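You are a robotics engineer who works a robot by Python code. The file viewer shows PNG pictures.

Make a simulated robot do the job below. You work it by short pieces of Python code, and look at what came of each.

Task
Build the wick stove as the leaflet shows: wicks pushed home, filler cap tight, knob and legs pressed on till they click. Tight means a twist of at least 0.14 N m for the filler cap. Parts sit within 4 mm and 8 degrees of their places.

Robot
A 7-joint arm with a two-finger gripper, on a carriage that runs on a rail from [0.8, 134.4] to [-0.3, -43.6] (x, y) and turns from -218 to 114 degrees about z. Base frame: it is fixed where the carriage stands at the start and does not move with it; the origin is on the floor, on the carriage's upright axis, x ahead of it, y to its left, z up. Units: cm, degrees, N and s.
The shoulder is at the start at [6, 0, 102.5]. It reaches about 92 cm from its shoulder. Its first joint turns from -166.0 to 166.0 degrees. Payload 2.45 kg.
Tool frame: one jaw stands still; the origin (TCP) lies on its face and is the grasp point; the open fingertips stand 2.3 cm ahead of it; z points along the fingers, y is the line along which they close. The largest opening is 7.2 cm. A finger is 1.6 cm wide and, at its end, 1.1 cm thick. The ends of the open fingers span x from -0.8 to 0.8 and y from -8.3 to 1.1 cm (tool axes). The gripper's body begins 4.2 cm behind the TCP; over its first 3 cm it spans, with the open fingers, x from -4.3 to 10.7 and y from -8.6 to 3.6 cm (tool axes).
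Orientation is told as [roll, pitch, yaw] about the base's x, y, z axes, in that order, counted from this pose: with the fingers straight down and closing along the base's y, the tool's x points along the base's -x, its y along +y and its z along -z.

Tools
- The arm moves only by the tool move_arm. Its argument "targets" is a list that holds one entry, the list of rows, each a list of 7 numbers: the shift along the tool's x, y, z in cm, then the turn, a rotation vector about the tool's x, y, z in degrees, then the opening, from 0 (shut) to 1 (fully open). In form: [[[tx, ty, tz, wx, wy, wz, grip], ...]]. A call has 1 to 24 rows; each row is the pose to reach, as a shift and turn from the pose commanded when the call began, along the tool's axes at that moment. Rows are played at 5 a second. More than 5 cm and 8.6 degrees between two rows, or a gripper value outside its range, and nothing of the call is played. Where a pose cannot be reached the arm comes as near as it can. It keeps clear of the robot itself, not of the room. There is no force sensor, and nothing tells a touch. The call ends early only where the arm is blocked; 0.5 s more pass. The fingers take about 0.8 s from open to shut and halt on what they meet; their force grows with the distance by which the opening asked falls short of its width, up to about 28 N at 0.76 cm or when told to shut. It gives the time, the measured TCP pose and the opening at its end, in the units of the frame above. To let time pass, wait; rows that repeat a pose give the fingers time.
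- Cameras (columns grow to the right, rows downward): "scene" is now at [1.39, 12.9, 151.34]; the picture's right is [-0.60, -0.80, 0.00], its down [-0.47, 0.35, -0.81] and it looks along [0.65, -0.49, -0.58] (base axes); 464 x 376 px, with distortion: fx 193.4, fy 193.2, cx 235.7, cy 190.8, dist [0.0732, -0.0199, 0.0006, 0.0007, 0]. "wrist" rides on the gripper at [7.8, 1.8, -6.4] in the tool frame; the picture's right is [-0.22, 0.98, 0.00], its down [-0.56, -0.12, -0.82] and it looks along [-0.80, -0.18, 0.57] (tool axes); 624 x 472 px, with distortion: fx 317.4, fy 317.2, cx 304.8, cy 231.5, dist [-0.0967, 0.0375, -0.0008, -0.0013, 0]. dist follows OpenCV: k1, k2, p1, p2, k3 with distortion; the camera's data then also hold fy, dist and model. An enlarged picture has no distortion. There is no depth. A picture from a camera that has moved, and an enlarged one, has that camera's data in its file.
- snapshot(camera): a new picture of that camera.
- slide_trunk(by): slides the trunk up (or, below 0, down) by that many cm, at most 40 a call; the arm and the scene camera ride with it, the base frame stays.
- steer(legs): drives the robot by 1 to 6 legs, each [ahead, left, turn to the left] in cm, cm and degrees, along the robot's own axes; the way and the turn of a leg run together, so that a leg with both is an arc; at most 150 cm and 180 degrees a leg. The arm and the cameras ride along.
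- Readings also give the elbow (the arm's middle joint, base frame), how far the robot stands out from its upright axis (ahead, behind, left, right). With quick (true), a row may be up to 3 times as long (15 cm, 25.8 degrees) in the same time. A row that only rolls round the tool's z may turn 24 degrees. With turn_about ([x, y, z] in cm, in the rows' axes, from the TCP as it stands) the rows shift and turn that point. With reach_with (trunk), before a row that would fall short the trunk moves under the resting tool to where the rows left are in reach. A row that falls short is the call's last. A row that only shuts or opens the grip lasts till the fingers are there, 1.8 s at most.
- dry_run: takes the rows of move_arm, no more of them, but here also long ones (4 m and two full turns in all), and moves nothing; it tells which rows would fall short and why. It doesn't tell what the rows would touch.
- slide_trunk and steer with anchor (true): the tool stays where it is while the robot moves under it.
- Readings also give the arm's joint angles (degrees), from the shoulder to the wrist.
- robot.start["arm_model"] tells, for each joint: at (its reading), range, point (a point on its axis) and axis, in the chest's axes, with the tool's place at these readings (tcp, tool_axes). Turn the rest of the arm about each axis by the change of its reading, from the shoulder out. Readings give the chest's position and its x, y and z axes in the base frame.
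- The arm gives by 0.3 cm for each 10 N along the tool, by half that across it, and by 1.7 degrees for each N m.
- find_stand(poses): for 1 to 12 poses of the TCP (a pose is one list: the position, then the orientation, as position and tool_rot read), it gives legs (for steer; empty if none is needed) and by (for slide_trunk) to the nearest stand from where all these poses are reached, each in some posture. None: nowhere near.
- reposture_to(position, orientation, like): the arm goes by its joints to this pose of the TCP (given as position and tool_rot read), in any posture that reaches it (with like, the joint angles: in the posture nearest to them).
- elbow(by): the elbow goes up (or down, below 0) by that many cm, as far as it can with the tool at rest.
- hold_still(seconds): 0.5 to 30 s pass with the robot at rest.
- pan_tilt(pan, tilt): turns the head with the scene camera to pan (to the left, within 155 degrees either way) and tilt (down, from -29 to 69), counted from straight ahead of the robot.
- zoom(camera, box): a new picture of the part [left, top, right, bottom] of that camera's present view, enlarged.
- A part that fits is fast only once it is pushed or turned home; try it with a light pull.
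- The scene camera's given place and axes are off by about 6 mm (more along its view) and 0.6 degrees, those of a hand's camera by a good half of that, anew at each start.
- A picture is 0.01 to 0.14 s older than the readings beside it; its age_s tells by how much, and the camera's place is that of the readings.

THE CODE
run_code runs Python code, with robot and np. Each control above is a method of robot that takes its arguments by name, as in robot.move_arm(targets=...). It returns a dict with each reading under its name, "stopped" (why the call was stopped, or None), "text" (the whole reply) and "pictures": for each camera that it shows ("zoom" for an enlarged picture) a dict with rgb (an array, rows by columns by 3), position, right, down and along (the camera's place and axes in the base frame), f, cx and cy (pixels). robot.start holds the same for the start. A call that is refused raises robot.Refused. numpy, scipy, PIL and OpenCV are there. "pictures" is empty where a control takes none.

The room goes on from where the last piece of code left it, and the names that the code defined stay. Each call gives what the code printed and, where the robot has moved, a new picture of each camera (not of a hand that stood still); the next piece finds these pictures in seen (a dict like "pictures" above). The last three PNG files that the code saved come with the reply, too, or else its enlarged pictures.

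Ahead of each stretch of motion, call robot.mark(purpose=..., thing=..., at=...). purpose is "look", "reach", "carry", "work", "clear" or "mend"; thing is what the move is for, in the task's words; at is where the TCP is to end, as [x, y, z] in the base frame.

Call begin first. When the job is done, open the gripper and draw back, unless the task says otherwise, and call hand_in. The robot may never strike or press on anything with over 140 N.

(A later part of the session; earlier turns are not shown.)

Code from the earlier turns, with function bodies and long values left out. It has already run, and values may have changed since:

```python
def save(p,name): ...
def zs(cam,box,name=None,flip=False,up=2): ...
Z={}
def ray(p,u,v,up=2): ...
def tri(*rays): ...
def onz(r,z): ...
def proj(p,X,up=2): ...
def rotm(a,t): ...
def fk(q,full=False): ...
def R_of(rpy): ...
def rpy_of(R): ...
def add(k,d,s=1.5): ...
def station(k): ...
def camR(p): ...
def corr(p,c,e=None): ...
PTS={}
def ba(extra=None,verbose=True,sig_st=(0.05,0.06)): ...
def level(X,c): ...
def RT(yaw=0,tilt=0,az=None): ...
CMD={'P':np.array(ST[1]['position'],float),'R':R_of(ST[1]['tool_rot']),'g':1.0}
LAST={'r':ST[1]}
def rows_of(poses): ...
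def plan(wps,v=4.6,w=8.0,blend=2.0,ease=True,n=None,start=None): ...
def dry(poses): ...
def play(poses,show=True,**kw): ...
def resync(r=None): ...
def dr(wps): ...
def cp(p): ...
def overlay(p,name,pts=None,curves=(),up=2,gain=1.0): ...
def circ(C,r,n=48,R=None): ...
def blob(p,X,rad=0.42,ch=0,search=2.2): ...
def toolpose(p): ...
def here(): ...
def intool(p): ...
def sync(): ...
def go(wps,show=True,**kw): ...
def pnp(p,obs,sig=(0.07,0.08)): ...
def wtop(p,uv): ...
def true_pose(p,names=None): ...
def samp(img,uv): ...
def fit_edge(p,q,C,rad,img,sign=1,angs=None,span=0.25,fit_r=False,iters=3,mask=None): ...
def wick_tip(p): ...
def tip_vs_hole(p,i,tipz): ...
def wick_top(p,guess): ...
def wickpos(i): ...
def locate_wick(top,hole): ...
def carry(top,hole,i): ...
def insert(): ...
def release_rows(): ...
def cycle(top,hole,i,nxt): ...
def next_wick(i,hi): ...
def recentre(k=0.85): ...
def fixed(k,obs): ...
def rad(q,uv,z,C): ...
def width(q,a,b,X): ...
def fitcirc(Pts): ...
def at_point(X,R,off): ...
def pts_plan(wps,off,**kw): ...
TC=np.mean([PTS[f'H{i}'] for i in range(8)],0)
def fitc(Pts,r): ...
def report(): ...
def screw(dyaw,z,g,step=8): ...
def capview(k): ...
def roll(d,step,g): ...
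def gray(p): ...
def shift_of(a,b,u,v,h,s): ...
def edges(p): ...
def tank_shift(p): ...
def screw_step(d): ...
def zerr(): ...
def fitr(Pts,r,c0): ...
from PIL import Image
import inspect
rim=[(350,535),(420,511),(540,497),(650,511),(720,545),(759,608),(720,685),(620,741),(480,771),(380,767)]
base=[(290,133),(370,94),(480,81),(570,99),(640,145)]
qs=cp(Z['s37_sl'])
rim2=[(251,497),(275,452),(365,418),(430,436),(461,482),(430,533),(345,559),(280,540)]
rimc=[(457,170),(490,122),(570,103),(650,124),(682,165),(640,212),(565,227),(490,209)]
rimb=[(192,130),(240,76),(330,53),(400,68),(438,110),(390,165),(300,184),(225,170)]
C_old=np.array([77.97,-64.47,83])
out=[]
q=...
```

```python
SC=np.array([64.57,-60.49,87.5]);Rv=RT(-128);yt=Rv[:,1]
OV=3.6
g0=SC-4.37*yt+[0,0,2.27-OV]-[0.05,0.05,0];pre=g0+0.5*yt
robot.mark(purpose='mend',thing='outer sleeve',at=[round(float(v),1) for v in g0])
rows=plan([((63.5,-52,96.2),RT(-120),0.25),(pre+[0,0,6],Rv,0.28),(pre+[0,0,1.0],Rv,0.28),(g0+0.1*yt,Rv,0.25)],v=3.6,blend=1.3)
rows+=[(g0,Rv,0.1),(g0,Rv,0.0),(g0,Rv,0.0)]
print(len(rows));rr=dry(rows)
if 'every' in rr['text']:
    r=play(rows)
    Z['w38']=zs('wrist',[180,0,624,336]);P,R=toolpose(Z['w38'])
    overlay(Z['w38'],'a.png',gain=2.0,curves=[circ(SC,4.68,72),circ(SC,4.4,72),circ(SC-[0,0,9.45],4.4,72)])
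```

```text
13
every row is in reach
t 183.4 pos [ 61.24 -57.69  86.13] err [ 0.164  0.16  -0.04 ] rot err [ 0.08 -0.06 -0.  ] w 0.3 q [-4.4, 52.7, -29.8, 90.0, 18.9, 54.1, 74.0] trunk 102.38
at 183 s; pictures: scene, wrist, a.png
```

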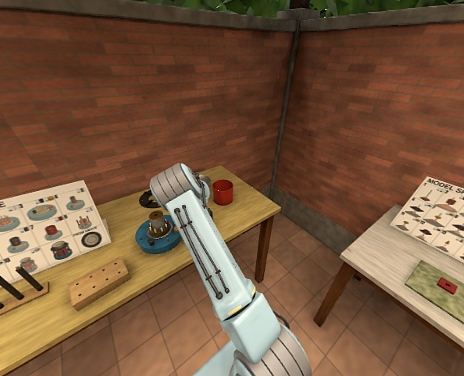

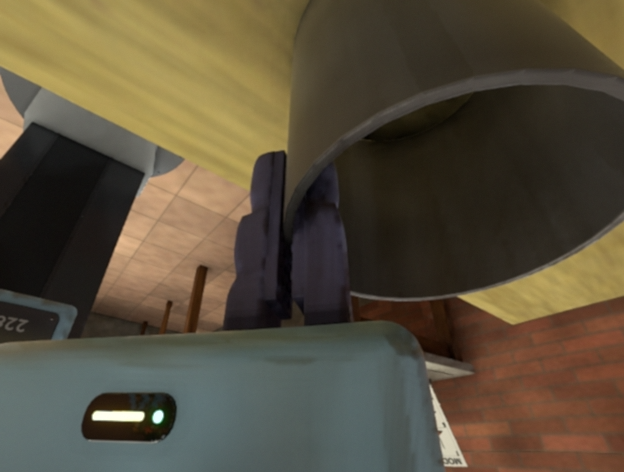

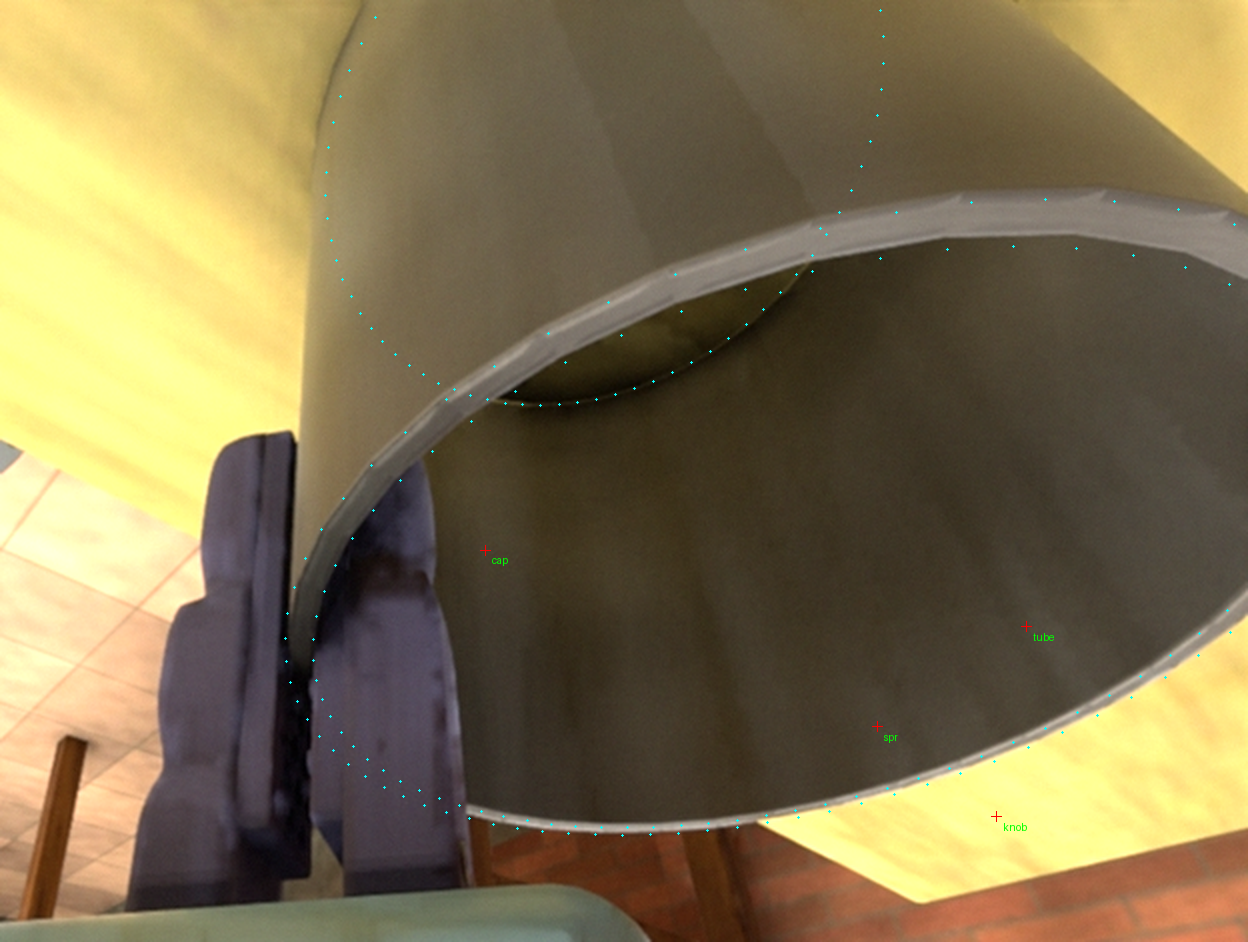

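```python
robot.mark(purpose='carry',thing='outer sleeve',at=[68.5,-39.0,91.1])
g0=CMD['P'].copy();Rv=CMD['R']
r=play([(g0+[0,0,z],Rv,0.0) for z in (0.3,1.0,1.9,2.5)])
Z['w39']=zs('wrist',[180,0,624,336]);P,R=toolpose(Z['w39']);P8,R8=toolpose(Z['w38'])
ST=R8.T@(SC-P8);print(ST)
overlay(Z['w39'],'a.png',pts={},gain=2.0,curves=[circ(P+R@ST,4.68,72,R),circ(P+R@ST,4.4,72,R),circ(P+R@(ST+[0,0,9.45]),4.4,72,R)])
```

```text
t 184.6 pos [ 61.25 -57.69  88.65] err [ 0.174  0.16  -0.02 ] rot err [ 0.08 -0.06 -0.  ] w 0.3 q [-5.1, 50.5, -30.9, 89.7, 16.6, 57.1, 74.1] trunk 102.38
[-0.187  4.407 -1.439]
at 185 s; pictures: scene, wrist, a.png
```

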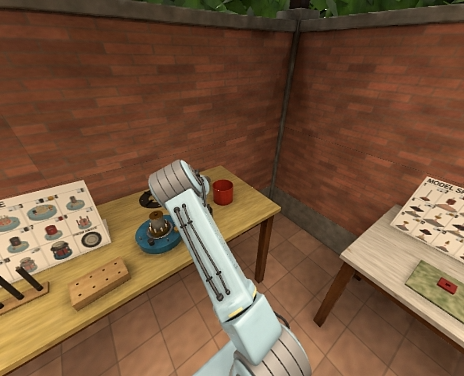

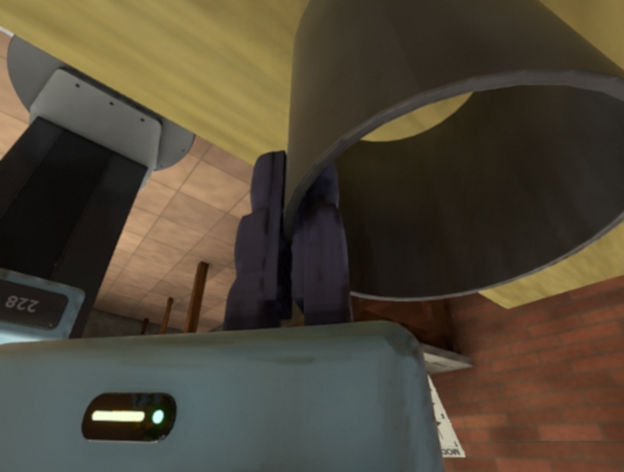

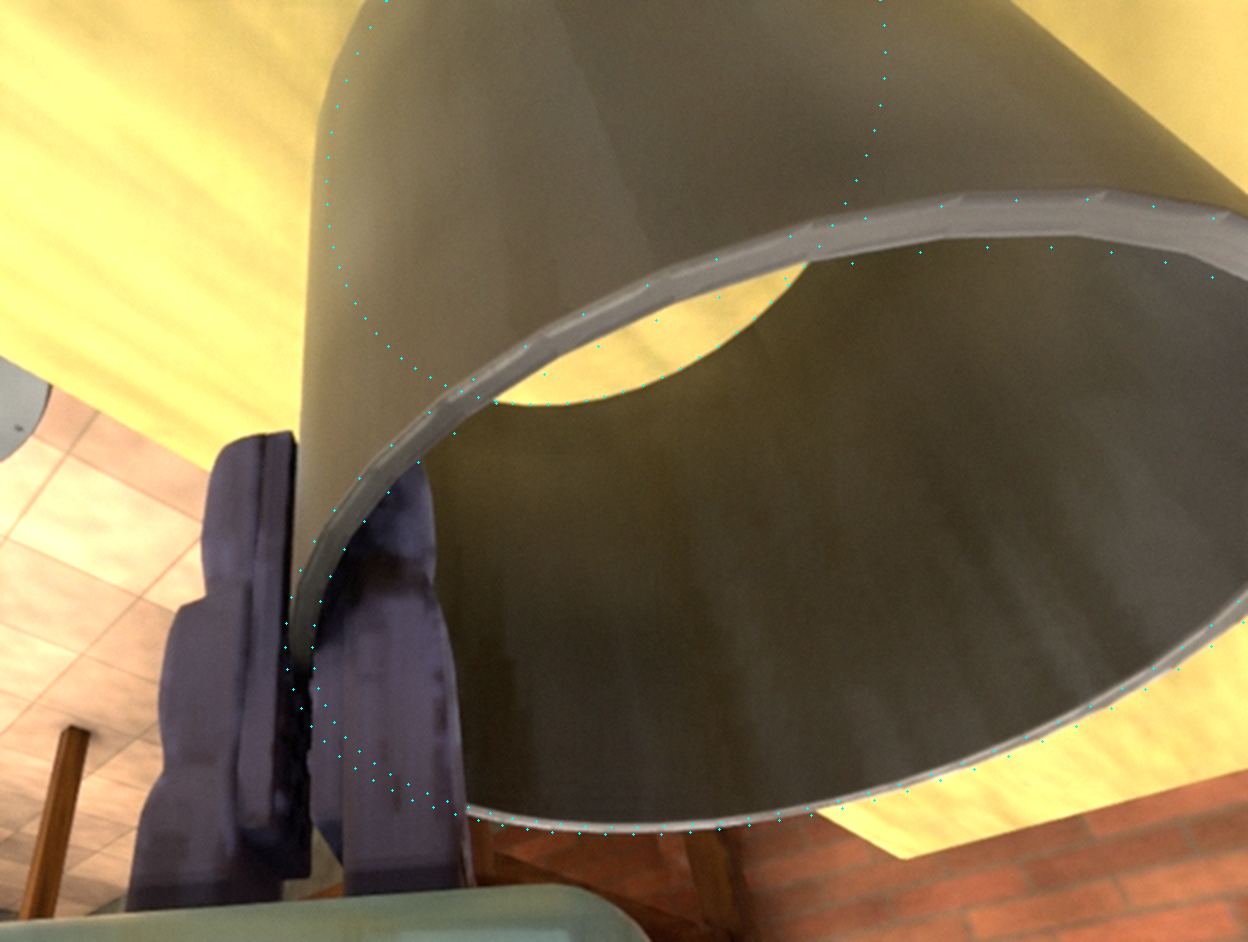

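```python
from scipy.optimize import least_squares
T=intool(Z['w39'])
inn=[(500,398),(565,352),(675,302),(810,260),(945,238),(1078,235),(1190,254),(1246,279),(600,822),(760,811),(1000,744),(1130,680),(1246,590)]
out=[(445,393),(540,330),(668,268),(810,222),(960,193),(1100,189),(1225,211),(600,833),(760,820),(1000,753),(1130,692),(1246,618),(290,620),(308,545),(365,466)]
bot=[(500,403),(550,406),(610,398),(670,375),(720,346),(765,311),(806,265)]
sil=[(317,130),(307,300),(300,450),(1016,0),(1130,95),(1240,183)]
def res(x):
    C=x[:3];n=np.array([x[3],x[4],1.]);n/=np.linalg.norm(n);ri,ro=x[5:7];o=[]
    def hit(uv,C_):
        a,d=ray(T,*uv);t=((C_-a)@n)/(d@n);return np.linalg.norm(a+t*d-C_)*1,abs(d@n)
    for uv in inn: r_,w=hit(uv,C);o.append((r_-ri)*w)
    for uv in out: r_,w=hit(uv,C);o.append((r_-ro)*w)
    for uv in bot: r_,w=hit(uv,C+9.46*n);o.append((r_-ri)*w)
    for uv in sil:
        a,d=ray(T,*uv);m=np.cross(d,n);m/=np.linalg.norm(m);o.append(abs((C-a)@m)-ro)
    o+=[(ri-4.41)*1.0,(ro-4.68)*1.0]
    return np.array(o)
s=least_squares(res,[-0.19,4.4,-1.4,0,0,4.4,4.68]);print(s.x.round(3),np.abs(s.fun).max(),s.fun.round(2))
n=np.array([s.x[3],s.x[4],1.]);n/=np.linalg.norm(n);SB=s.x[:3]+9.46*n;print('bottom',SB,'tilt deg',np.degrees(s.x[3:5]))
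ST=s.x[:3]
```

```text
[-0.206  4.476 -1.34  -0.006 -0.001  4.416  4.7  ] 0.03253547378382147 [-0.02  0.01  0.01  0.   -0.01 -0.    0.    0.   -0.01 -0.03 -0.01  0.01  0.01  0.   -0.   -0.01 -0.02 -0.01 -0.01 -0.01  0.03 -0.01 -0.02 -0.01  0.02  0.01  0.03  0.01
  0.02  0.01  0.02 -0.01 -0.01  0.   -0.02 -0.02  0.   -0.    0.03  0.01  0.01  0.01  0.02]
bottom [-0.266  4.465  8.12 ] tilt deg [-0.364 -0.068]
at 185 s; pictures: none, as the robot has not moved
```

```python
VT=np.array([-0.25,4.46,8.12]);Rv=CMD['R']
C0=np.r_[TC[:2],0]-[0.08,0.05,0]
robot.mark(purpose='carry',thing='outer sleeve',at=[round(float(v),1) for v in C0+[0,0,83]-Rv@VT])
rows=pts_plan([((64.9,-59.5,90),Rv),((67,-54,95.6),Rv),(C0+[0,0,96.0],Rv)],VT,v=3.6,blend=2.0)
st=(C0+[0,0,96.0],Rv,0.0)
rows=pts_plan([((64.9,-59.5,90),Rv),((67,-54,95.8),Rv),(C0+[0,0,96.2],Rv),(C0+[0,0,86.3],Rv)],VT,v=3.0,blend=1.2)
print(len(rows));rr=dry(rows)
if 'every' in rr['text']:
    r=play(rows)
    Z['w40']=zs('wrist',[180,0,624,336]);P,R=toolpose(Z['w40']);print('bottom',P+R@VT)
    overlay(Z['w40'],'a.png',gain=1.8,curves=[circ(P+R@ST,4.70,72,R),circ(P+R@ST,4.41,72,R),circ([72.18,-41.88,92.3],2.87,72),circ(np.r_[TC[:2],83.6],5.66,120)])
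```

```text
16
every row is in reach
t 188.3 pos [ 68.71 -38.81  94.56] err [ 0.025 -0.021  0.14 ] rot err [ 0.08 -0.06  0.  ] w 0.3 q [-21.5, 53.5, -33.2, 71.1, 8.5, 75.1, 92.4] trunk 102.38
bottom [ 72.142 -41.624  86.229]
at 188 s; pictures: scene, wrist, a.png
```

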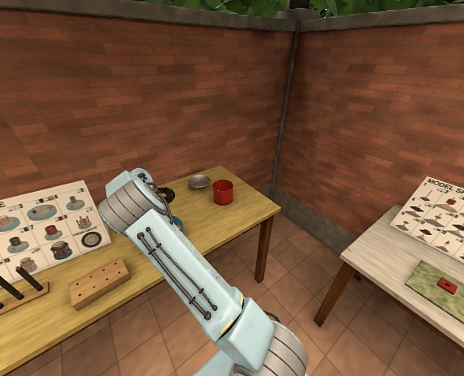

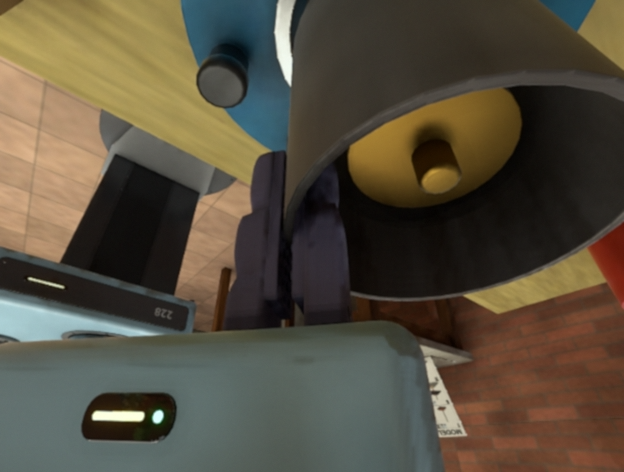

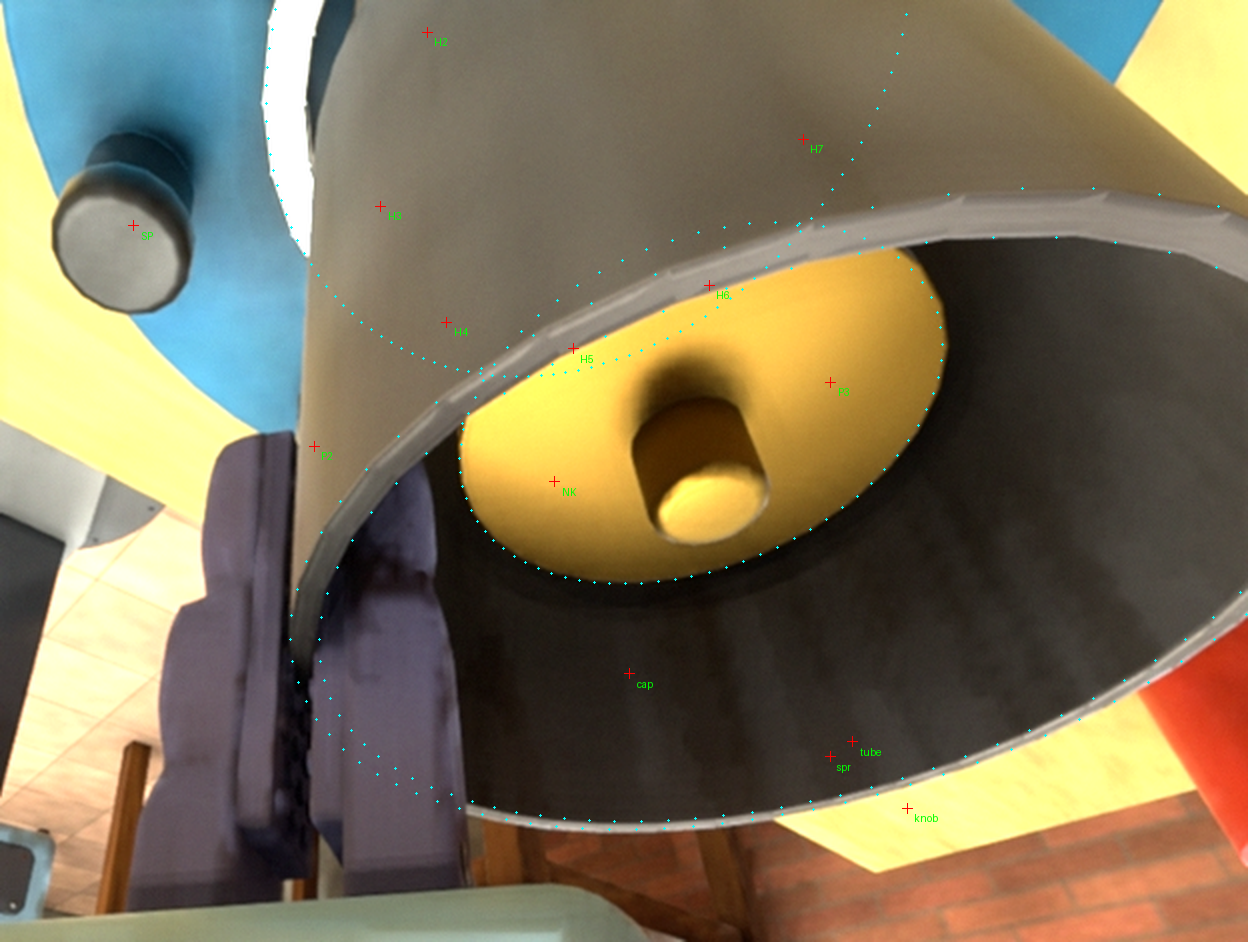

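```python
def rimshift(a,b):
    return [np.round(shift_of(a,b,u,v,40,12),1) for u,v in ((480,108),(330,142),(560,345))]
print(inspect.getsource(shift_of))
p0=CMD['P']+[-0.05,-0.04,0];Rv=CMD['R']
r=play([(p0+[0,0,-z],Rv,0.0) for z in (0.3,0.8,1.3)])
Z['w41']=zs('wrist',[180,0,624,336]);P,R=toolpose(Z['w41']);print('bottom',P+R@VT)
print(rimshift(Z['w40'],Z['w41']))
overlay(Z['w41'],'a.png',gain=1.8,curves=[circ(P+R@ST,4.70,72,R),circ(P+R@ST,4.41,72,R),circ([72.18,-41.88,92.3],2.87,72),circ(np.r_[TC[:2],83.6],5.66,120)])
```

```text
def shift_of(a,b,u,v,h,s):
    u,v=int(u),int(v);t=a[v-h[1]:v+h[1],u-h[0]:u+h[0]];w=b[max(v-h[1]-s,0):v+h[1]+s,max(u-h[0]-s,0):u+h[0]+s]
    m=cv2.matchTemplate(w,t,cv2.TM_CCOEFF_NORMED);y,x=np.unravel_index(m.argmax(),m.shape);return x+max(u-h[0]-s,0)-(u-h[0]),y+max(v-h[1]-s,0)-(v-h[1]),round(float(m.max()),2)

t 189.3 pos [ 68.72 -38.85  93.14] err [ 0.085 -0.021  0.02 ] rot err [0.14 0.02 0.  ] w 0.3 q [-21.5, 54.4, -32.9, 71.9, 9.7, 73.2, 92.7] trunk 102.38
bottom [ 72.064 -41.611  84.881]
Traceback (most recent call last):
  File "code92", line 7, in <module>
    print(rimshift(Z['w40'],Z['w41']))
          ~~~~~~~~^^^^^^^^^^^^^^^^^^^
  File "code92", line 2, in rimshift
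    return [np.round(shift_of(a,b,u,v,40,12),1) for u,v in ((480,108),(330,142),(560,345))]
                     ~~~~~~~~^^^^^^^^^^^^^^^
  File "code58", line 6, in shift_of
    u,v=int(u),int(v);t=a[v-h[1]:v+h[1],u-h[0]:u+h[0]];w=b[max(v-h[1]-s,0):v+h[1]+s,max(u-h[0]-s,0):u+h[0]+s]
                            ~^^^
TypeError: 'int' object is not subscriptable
at 189 s; pictures: scene, wrist, 372_zoom.png
```

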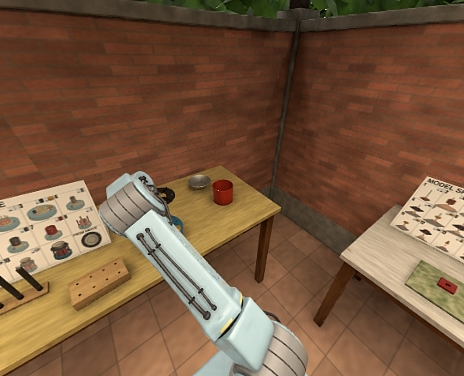

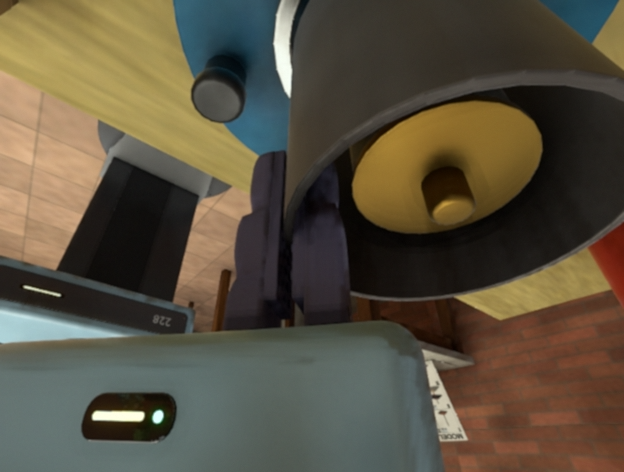

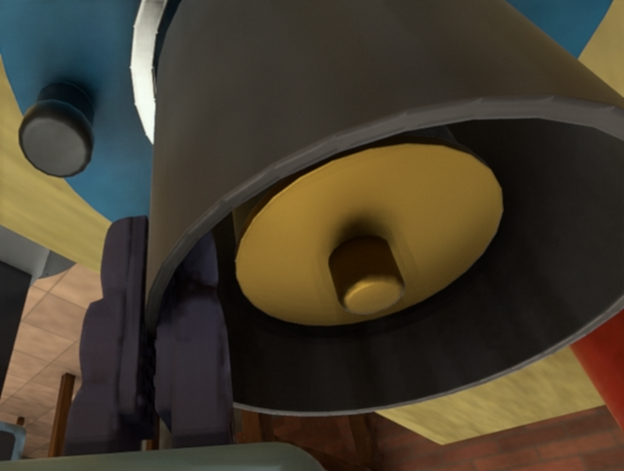

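```python
p0=CMD['P'].copy();Rv=CMD['R']
r=play([(p0+[0,0,-z],Rv,0.0) for z in (0.5,1.2,1.7,2.0)])
Z['w42']=zs('wrist',[180,0,624,336]);P,R=toolpose(Z['w42']);print('bottom',P+R@VT)
overlay(Z['w42'],'a.png',gain=1.8,curves=[circ(P+R@ST,4.70,72,R),circ(P+R@ST,4.41,72,R),circ([72.18,-41.88,92.3],2.87,72),circ(np.r_[TC[:2],83.6],5.66,120)])
```

```text
t 190.3 pos [ 68.7  -38.7   91.16] err [0.065 0.129 0.04 ] rot err [ 0.08 -0.06  0.  ] w 0.3 q [-21.4, 55.7, -32.5, 72.6, 11.3, 70.7, 93.0] trunk 102.38
bottom [ 71.995 -41.61   82.967]
at 190 s; pictures: scene, wrist, a.png
```

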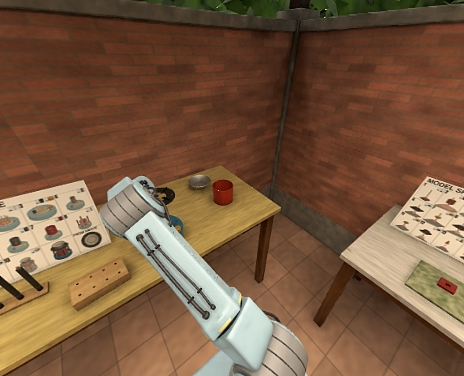

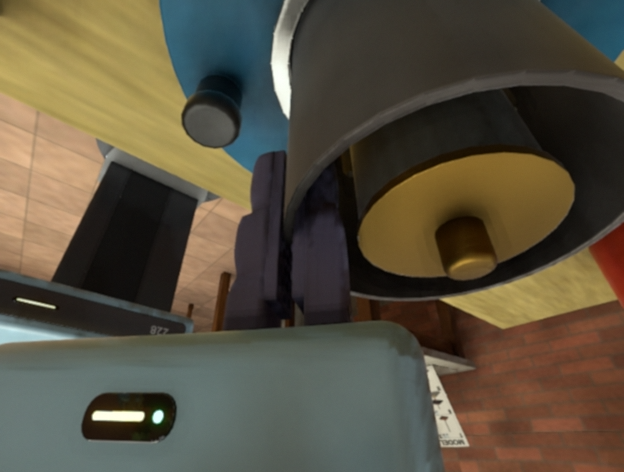

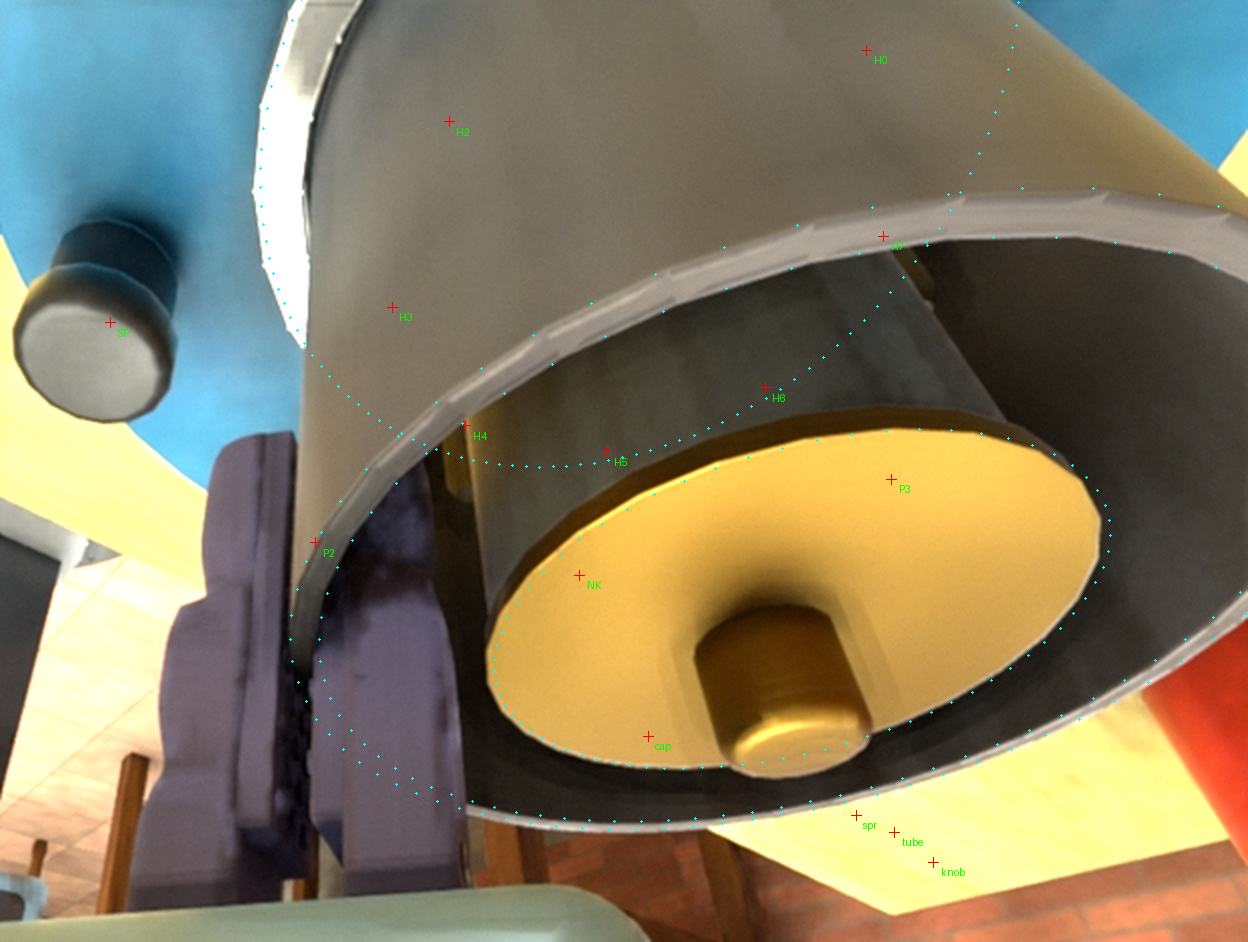

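```python
CC=np.array([78.9,-81.9,88.4])
cv=[circ(CC,6.05,120),circ(CC,5.8,120),circ(CC-[0,0,10.35],6.05,120)]
overlay(Z['w35_cas'],'a.png',pts={},gain=1.5,curves=cv)
overlay(Z['w36'],'b.png',pts={},gain=1.5,curves=cv)
def casing_grip(CC,yaw,t,d):
    R=RT(yaw,t,yaw+180);a=np.radians(yaw+180);f=np.array([np.cos(a),np.sin(a),0]);tr=np.radians(t)
    low=R@np.array([-0.8,0,2.27])              # lowest corner of the pad, from the TCP
    s_front=1.6*np.cos(tr);s_rear=d*np.tan(tr);half=(s_front+s_rear)/2;s_c=half-s_front
    rr_=np.sqrt(5.8**2-half**2)
    corner=CC-(rr_+0.04)*R[:,1]+s_c*f-[0,0,d]
    return corner-low,R
gC,RC=casing_grip(CC,-172,27,2.8);print(gC,RC.round(2),'wrist dist',np.linalg.norm(gC-18.2*RC[:,2]-[5.67,-43.3,102.4]))
p0=CMD['P'].copy();Rv=CMD['R']
rows=plan([(p0+[0,0,6],Rv,0.25),((70,-55,98.5),RT(-150,14,30),0.42),(gC+0.8*RC[:,1]-4.5*RC[:,2],RC,0.42),(gC+0.8*RC[:,1]-1.0*RC[:,2],RC,0.42)],v=4.2,blend=1.5,start=(p0,Rv,0.25))
print(len(rows));dry(rows);
```

```text
[ 77.798 -76.337  87.986] [[ 0.88  0.14  0.45]
 [ 0.12 -0.99  0.06]
 [ 0.45 -0.   -0.89]] wrist dist 72.53318746226617
14
every row is in reach
at 190 s; pictures: scene, wrist, a.png, b.png
```

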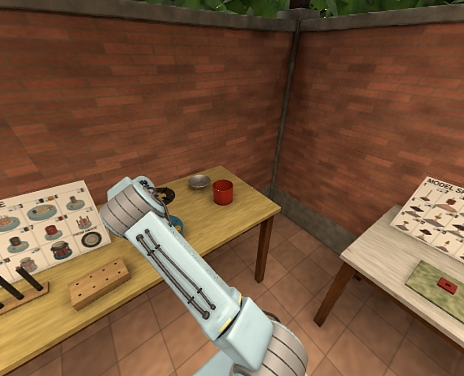

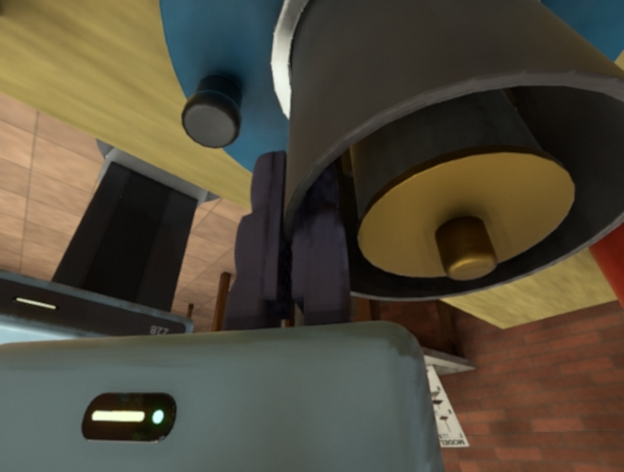

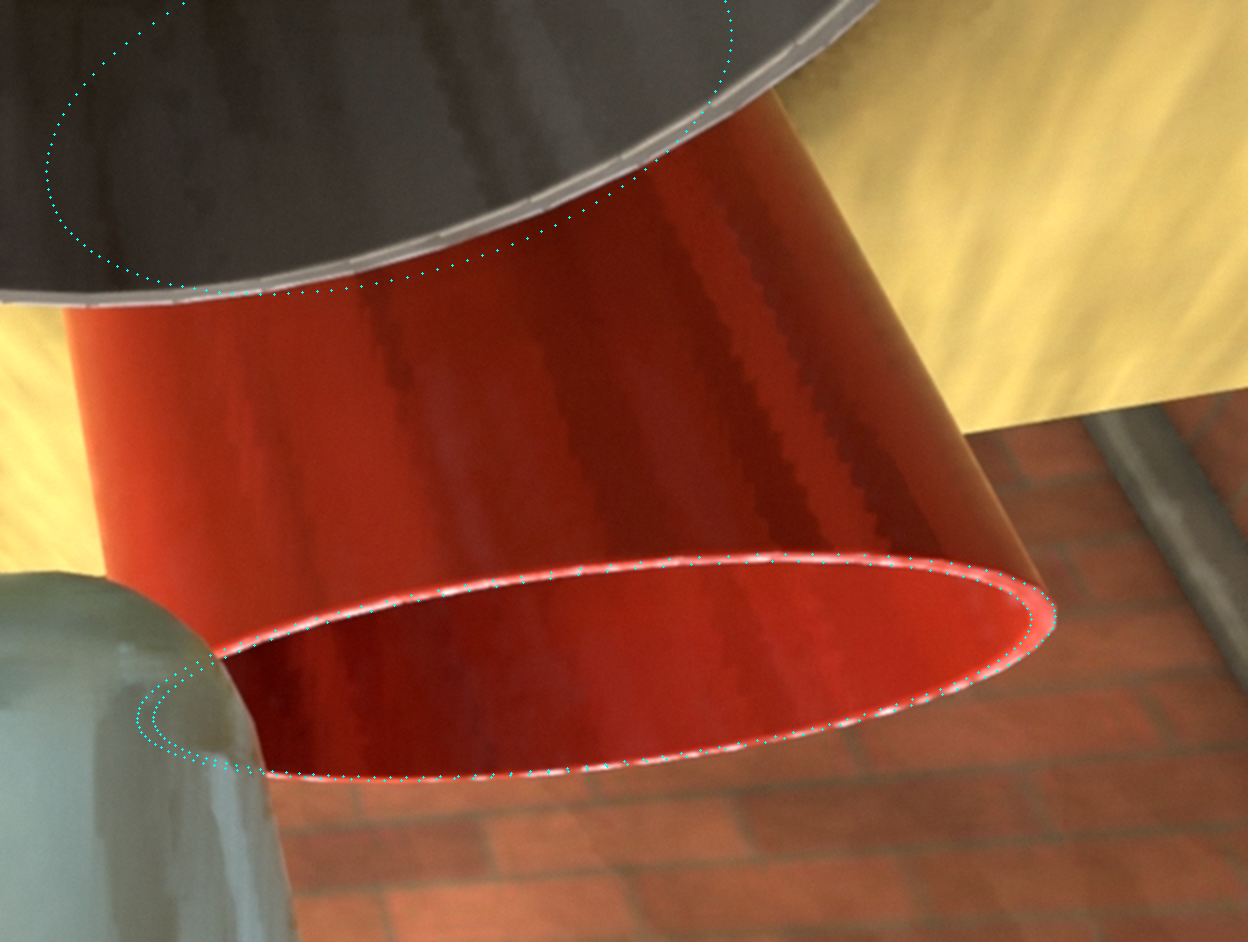

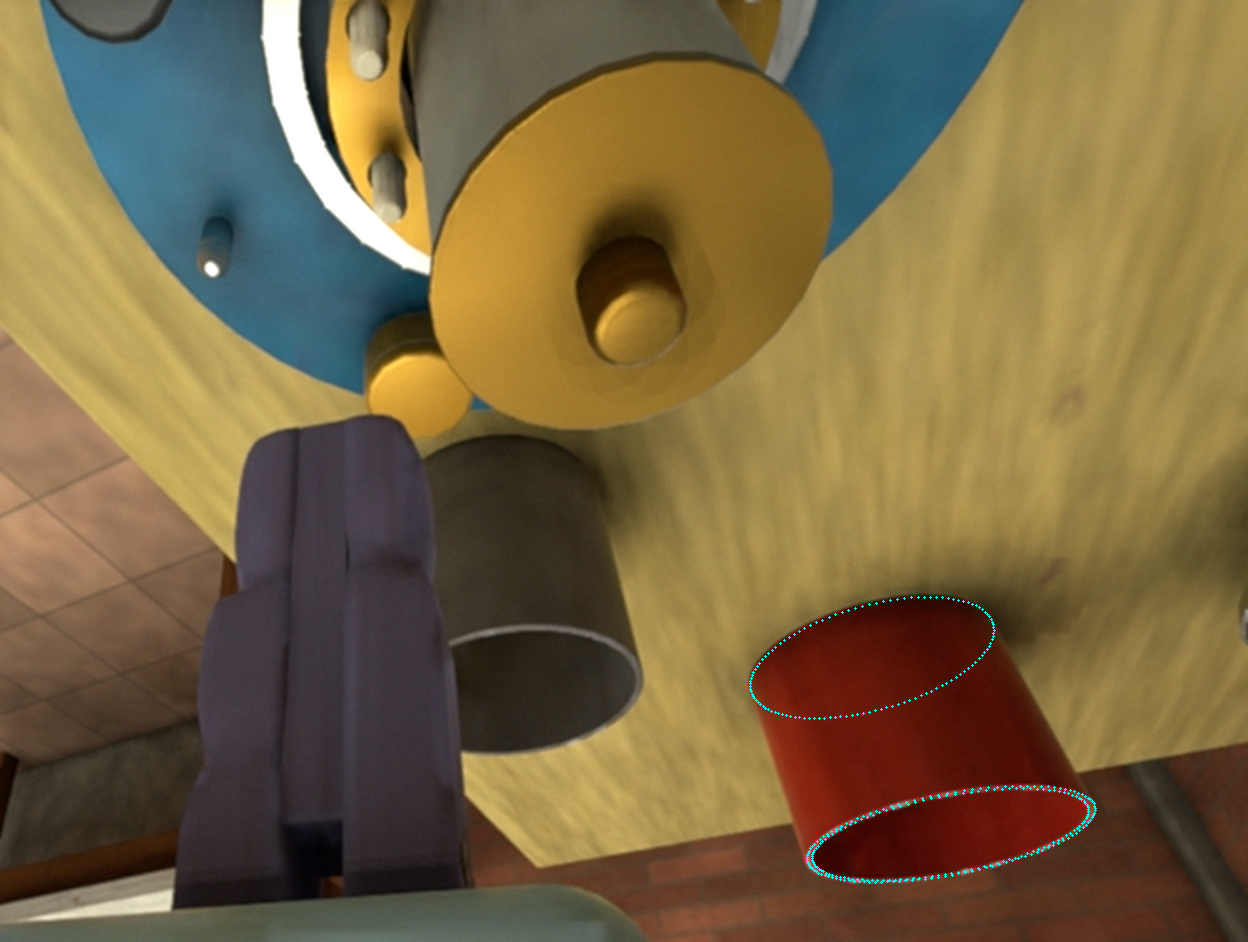

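```python
p0=CMD['P'].copy();Rv=CMD['R'];yt=Rv[:,1]
p1=p0+[0.08,-0.12,0.04]
robot.mark(purpose='clear',thing='outer sleeve',at=[round(float(v),1) for v in p1+[0,0,6]])
r=play([(p1,Rv,0.0),(p1,Rv,0.25),(p1+0.06*yt+[0,0,0.4],Rv,0.25),(p1+0.1*yt+[0,0,1.8],Rv,0.25),(p1+0.12*yt+[0,0,3.8],Rv,0.28),(p1+0.12*yt+[0,0,5.6],Rv,0.32)])
Z['w43']=zs('wrist',[180,0,624,336]);P,R=toolpose(Z['w43'])
overlay(Z['w43'],'a.png',gain=1.6,curves=[circ(np.r_[TC[:2],92.47],4.70,72),circ(np.r_[TC[:2],92.47],4.41,72),circ([72.18,-41.88,92.3],2.87,72),circ(np.r_[TC[:2],83.6],5.66,120)])
gC=gC-[0.05,0.1,0]
robot.mark(purpose='reach',thing='red casing',at=[round(float(v),1) for v in gC])
rows=plan([((70,-54,98.5),RT(-150,14,30),0.42),(gC+0.8*RC[:,1]-4.8*RC[:,2],RC,0.42),(gC+0.7*RC[:,1]-0.8*RC[:,2],RC,0.40),(gC+0.3*RC[:,1],RC,0.3)],v=4.0,blend=1.3)
rr=dry(rows)
if 'every' in rr['text']:
    r=play(rows)
    Z['w44']=zs('wrist',[180,0,624,336]);P,R=toolpose(Z['w44'])
    overlay(Z['w44'],'b.png',pts={},gain=1.6,curves=cv)
```

```text
t 192.1 pos [ 69.12 -38.96  96.63] err [ 0.311  0.063 -0.13 ] rot err [ 0.08 -0.06  0.  ] w 2.29 q [-21.2, 52.4, -33.8, 69.1, 6.4, 78.6, 91.9] trunk 102.38
every row is in reach
t 195.4 pos [ 77.97 -77.01  88.04] err [ 0.18  -0.276  0.054] rot err [-0.  0. -0.] w 2.2 q [21.5, 78.9, -33.5, 25.9, 34.9, 71.9, 108.3] trunk 102.38
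at 195 s; pictures: scene, wrist, a.png, b.png
```

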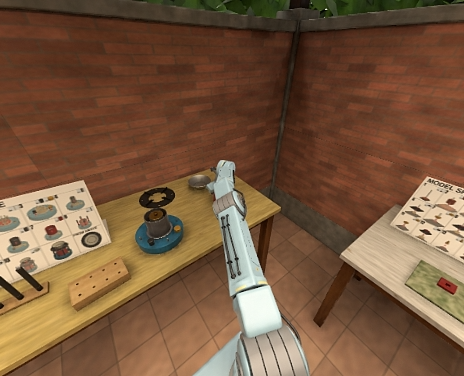

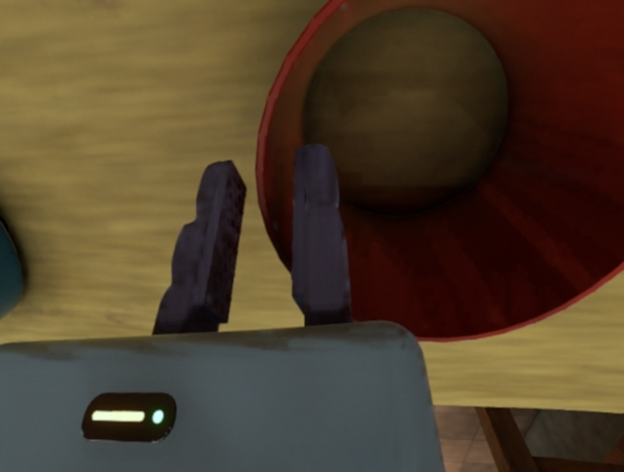

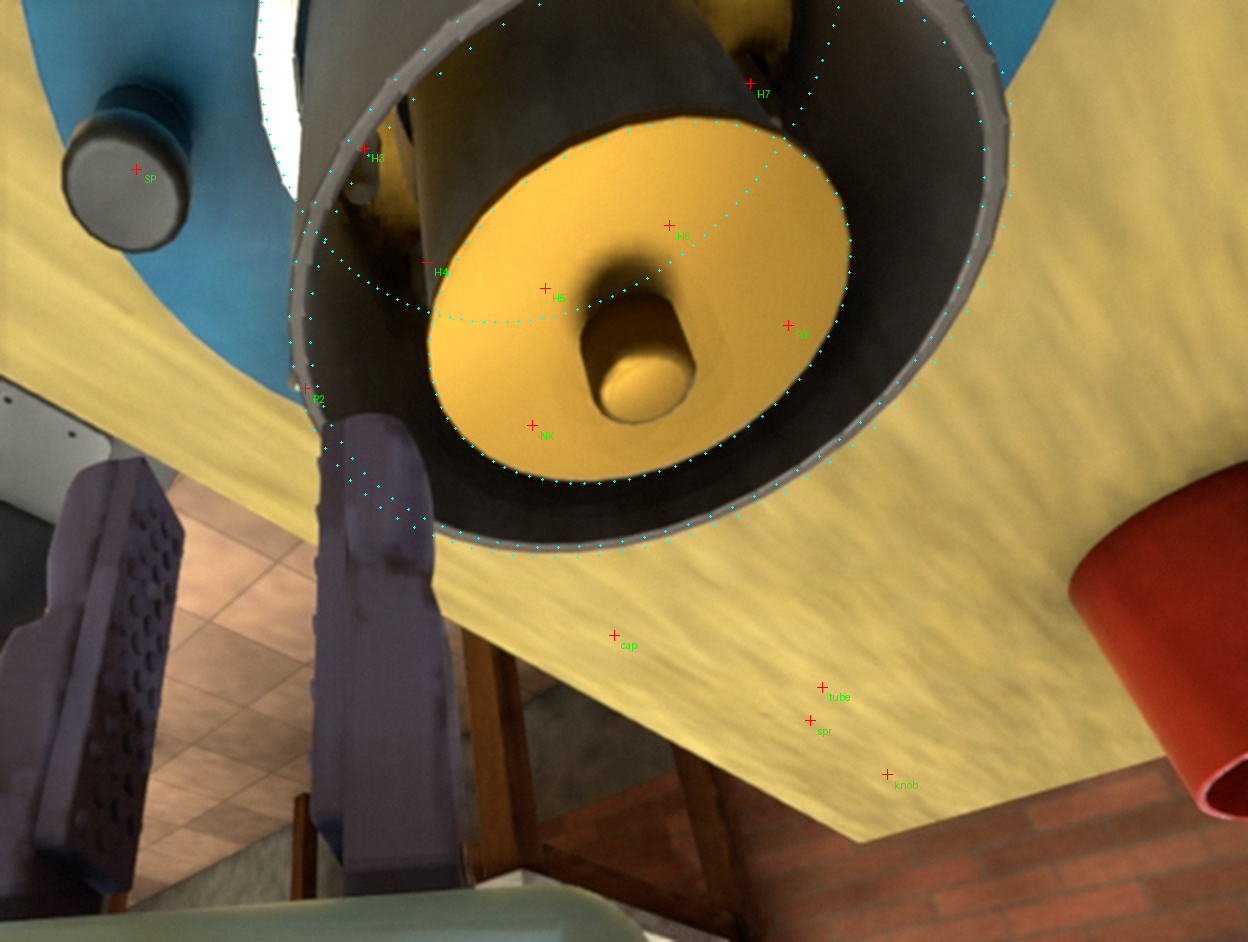

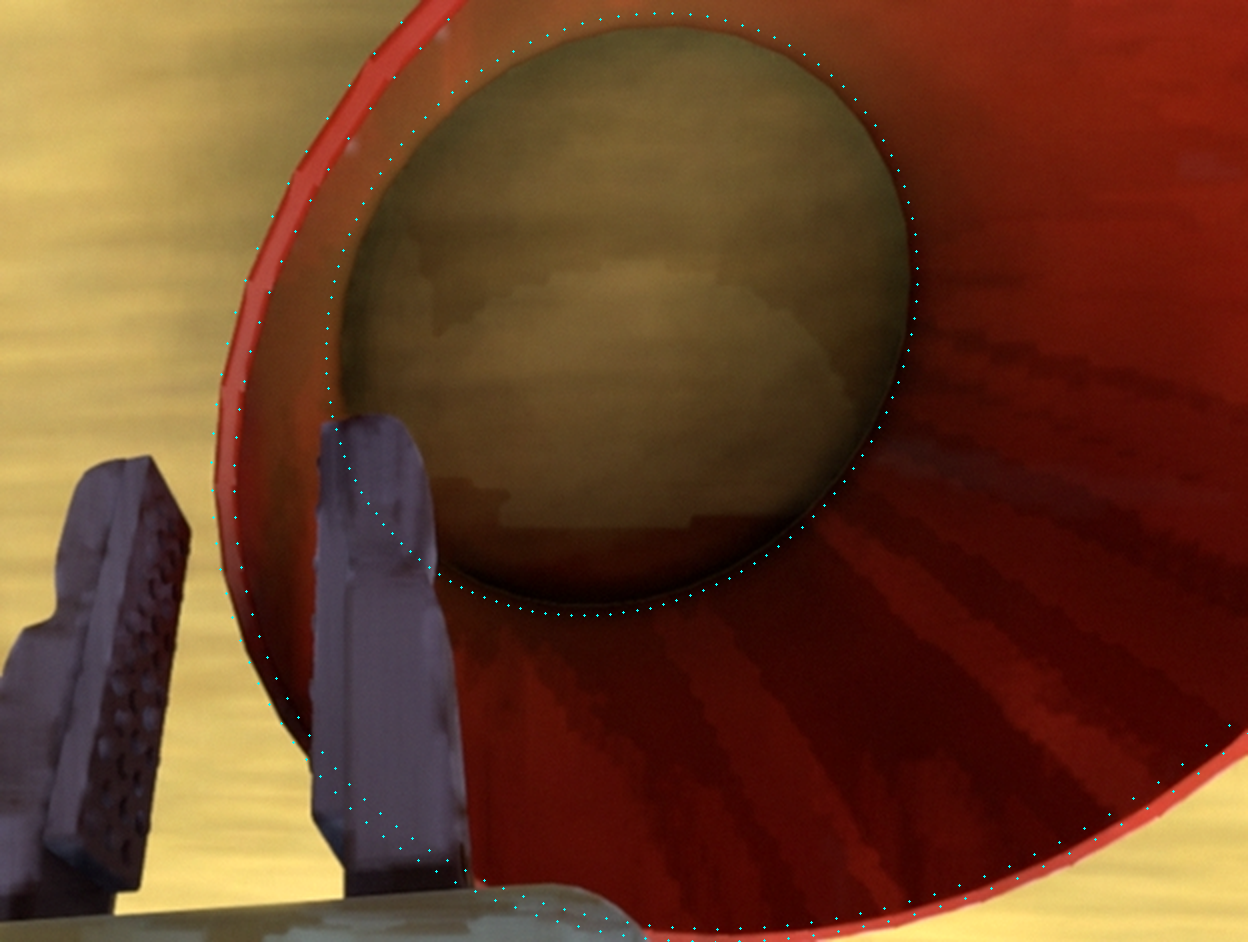

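```python
def fit_tube(T,inn,out,bot,H,x0,ri0,ro0,sil=(),wr=0.3):
    n0=np.array(x0[3:6],float);n0/=np.linalg.norm(n0);e1=np.cross(n0,[0,1,0]);e1/=np.linalg.norm(e1);e2=np.cross(n0,e1)
    def un(x): n=n0+x[3]*e1+x[4]*e2;return n/np.linalg.norm(n)
    def res(x):
        C=x[:3];n=un(x);ri,ro=x[5:7];o=[]
        def hit(uv,C_):
            a,d=ray(T,*uv);t=((C_-a)@n)/(d@n);return np.linalg.norm(a+t*d-C_),abs(d@n)
        for uv in inn: r_,w=hit(uv,C);o.append((r_-ri)*w)
        for uv in out: r_,w=hit(uv,C);o.append((r_-ro)*w)
        for uv in bot: r_,w=hit(uv,C+H*n);o.append((r_-ri)*w)
        for uv in sil:
            a,d=ray(T,*uv);m=np.cross(d,n);m/=np.linalg.norm(m);o.append(abs((C-a)@m)-ro)
        return np.array(o+[(ri-ri0)*wr,(ro-ro0)*wr])
    s=least_squares(res,np.r_[x0[:3],0,0,ri0,ro0]);return s.x[:3],un(s.x),s.x[5:7],np.abs(s.fun).max()
T=intool(Z['w44']);P,R=toolpose(Z['w44'])
inn=[(466,0),(392,75),(318,185),(268,290),(244,390),(236,490),(243,580),(700,932),(900,915),(1050,854),(1150,800),(1246,730)]
out=[(420,0),(370,58),(292,177),(246,282),(221,385),(216,485),(223,570),(248,660),(285,728),(910,926),(1060,865),(1160,812),(1246,755)]
bot=[(341,400),(340,330),(358,245),(400,170),(470,95),(560,43),(660,25),(760,42),(840,95),(890,170),(909,260),(900,350),(860,445),(790,522),(690,583),(590,603),(500,593),(440,568)]
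Ct,nt,rr_,e=fit_tube(T,inn,out,bot,10.35,np.r_[R.T@(CC-P),R.T@[0,0,-1]],5.8,6.05)
print(Ct,nt,rr_,e,'world',P+R@Ct,R@nt)
ideal=RC.T@(CC-casing_grip(CC,-172,27,2.8)[0]);print('ideal',ideal,'shift',Ct-ideal)
Z['s44']=zs('scene',[122,180,215,255],'b.png')
```

```text
[ 0.357  5.015 -0.35 ] [-0.453 -0.001  0.891] [5.774 6.011] 0.13395668740957475 world [ 78.959 -81.937  88.587] [ 0.003  0.003 -1.   ]
ideal [ 0.471  5.662 -0.225] shift [-0.113 -0.647 -0.125]
at 195 s; pictures: b.png
```

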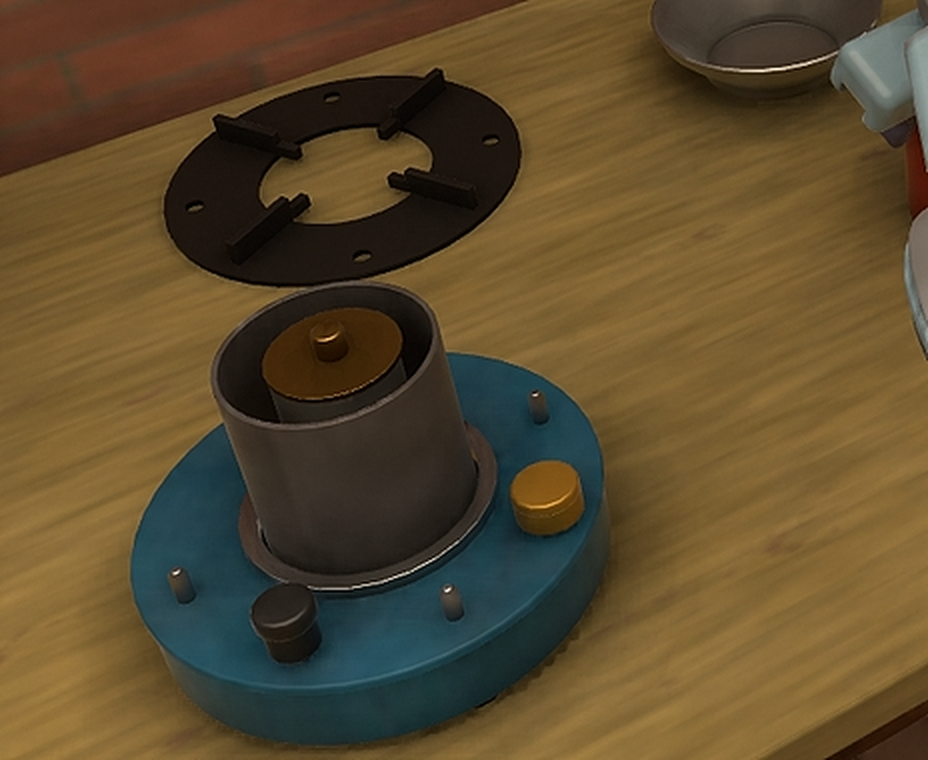

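```python
g0=CMD['P']+RC@np.array([-0.05,-0.62,0])
r=play([(CMD['P']+RC@np.array([-0.03,-0.4,0]),RC,0.2),(g0,RC,0.1),(g0,RC,0.0),(g0,RC,0.0)])
Z['w45']=zs('wrist',[180,0,624,336])
robot.mark(purpose='carry',thing='red casing',at=[71.0,-36.1,93.0])
if 0.2<r['gripper_width']<0.7:
    r=play([(g0+np.array([-0.2,0.1,1])*z,RC,0.0) for z in (0.3,1.0,1.9,2.5)])
    Z['w46']=zs('wrist',[180,0,624,336])
    Image.fromarray(np.clip(Z['w45']['rgb']*1.6,0,255).astype(np.uint8)).resize((1248,942),Image.LANCZOS).save('a.png')
    Image.fromarray(np.clip(Z['w46']['rgb']*1.6,0,255).astype(np.uint8)).resize((1248,942),Image.LANCZOS).save('b.png')
```

```text
t 197.1 pos [ 77.79 -76.18  88.07] err [ 0.131 -0.053  0.107] rot err [ 0.01 -0.1  -0.1 ] w 0.37 q [19.9, 76.7, -32.7, 31.4, 36.1, 69.0, 107.1] trunk 102.38
t 198.4 pos [ 77.36 -75.71  90.58] err [0.201 0.167 0.117] rot err [ 0.29 -0.16  0.04] w 0.37 q [18.8, 73.0, -32.4, 35.9, 35.7, 69.4, 105.6] trunk 102.38
at 198 s; pictures: scene, wrist, a.png, b.png
```

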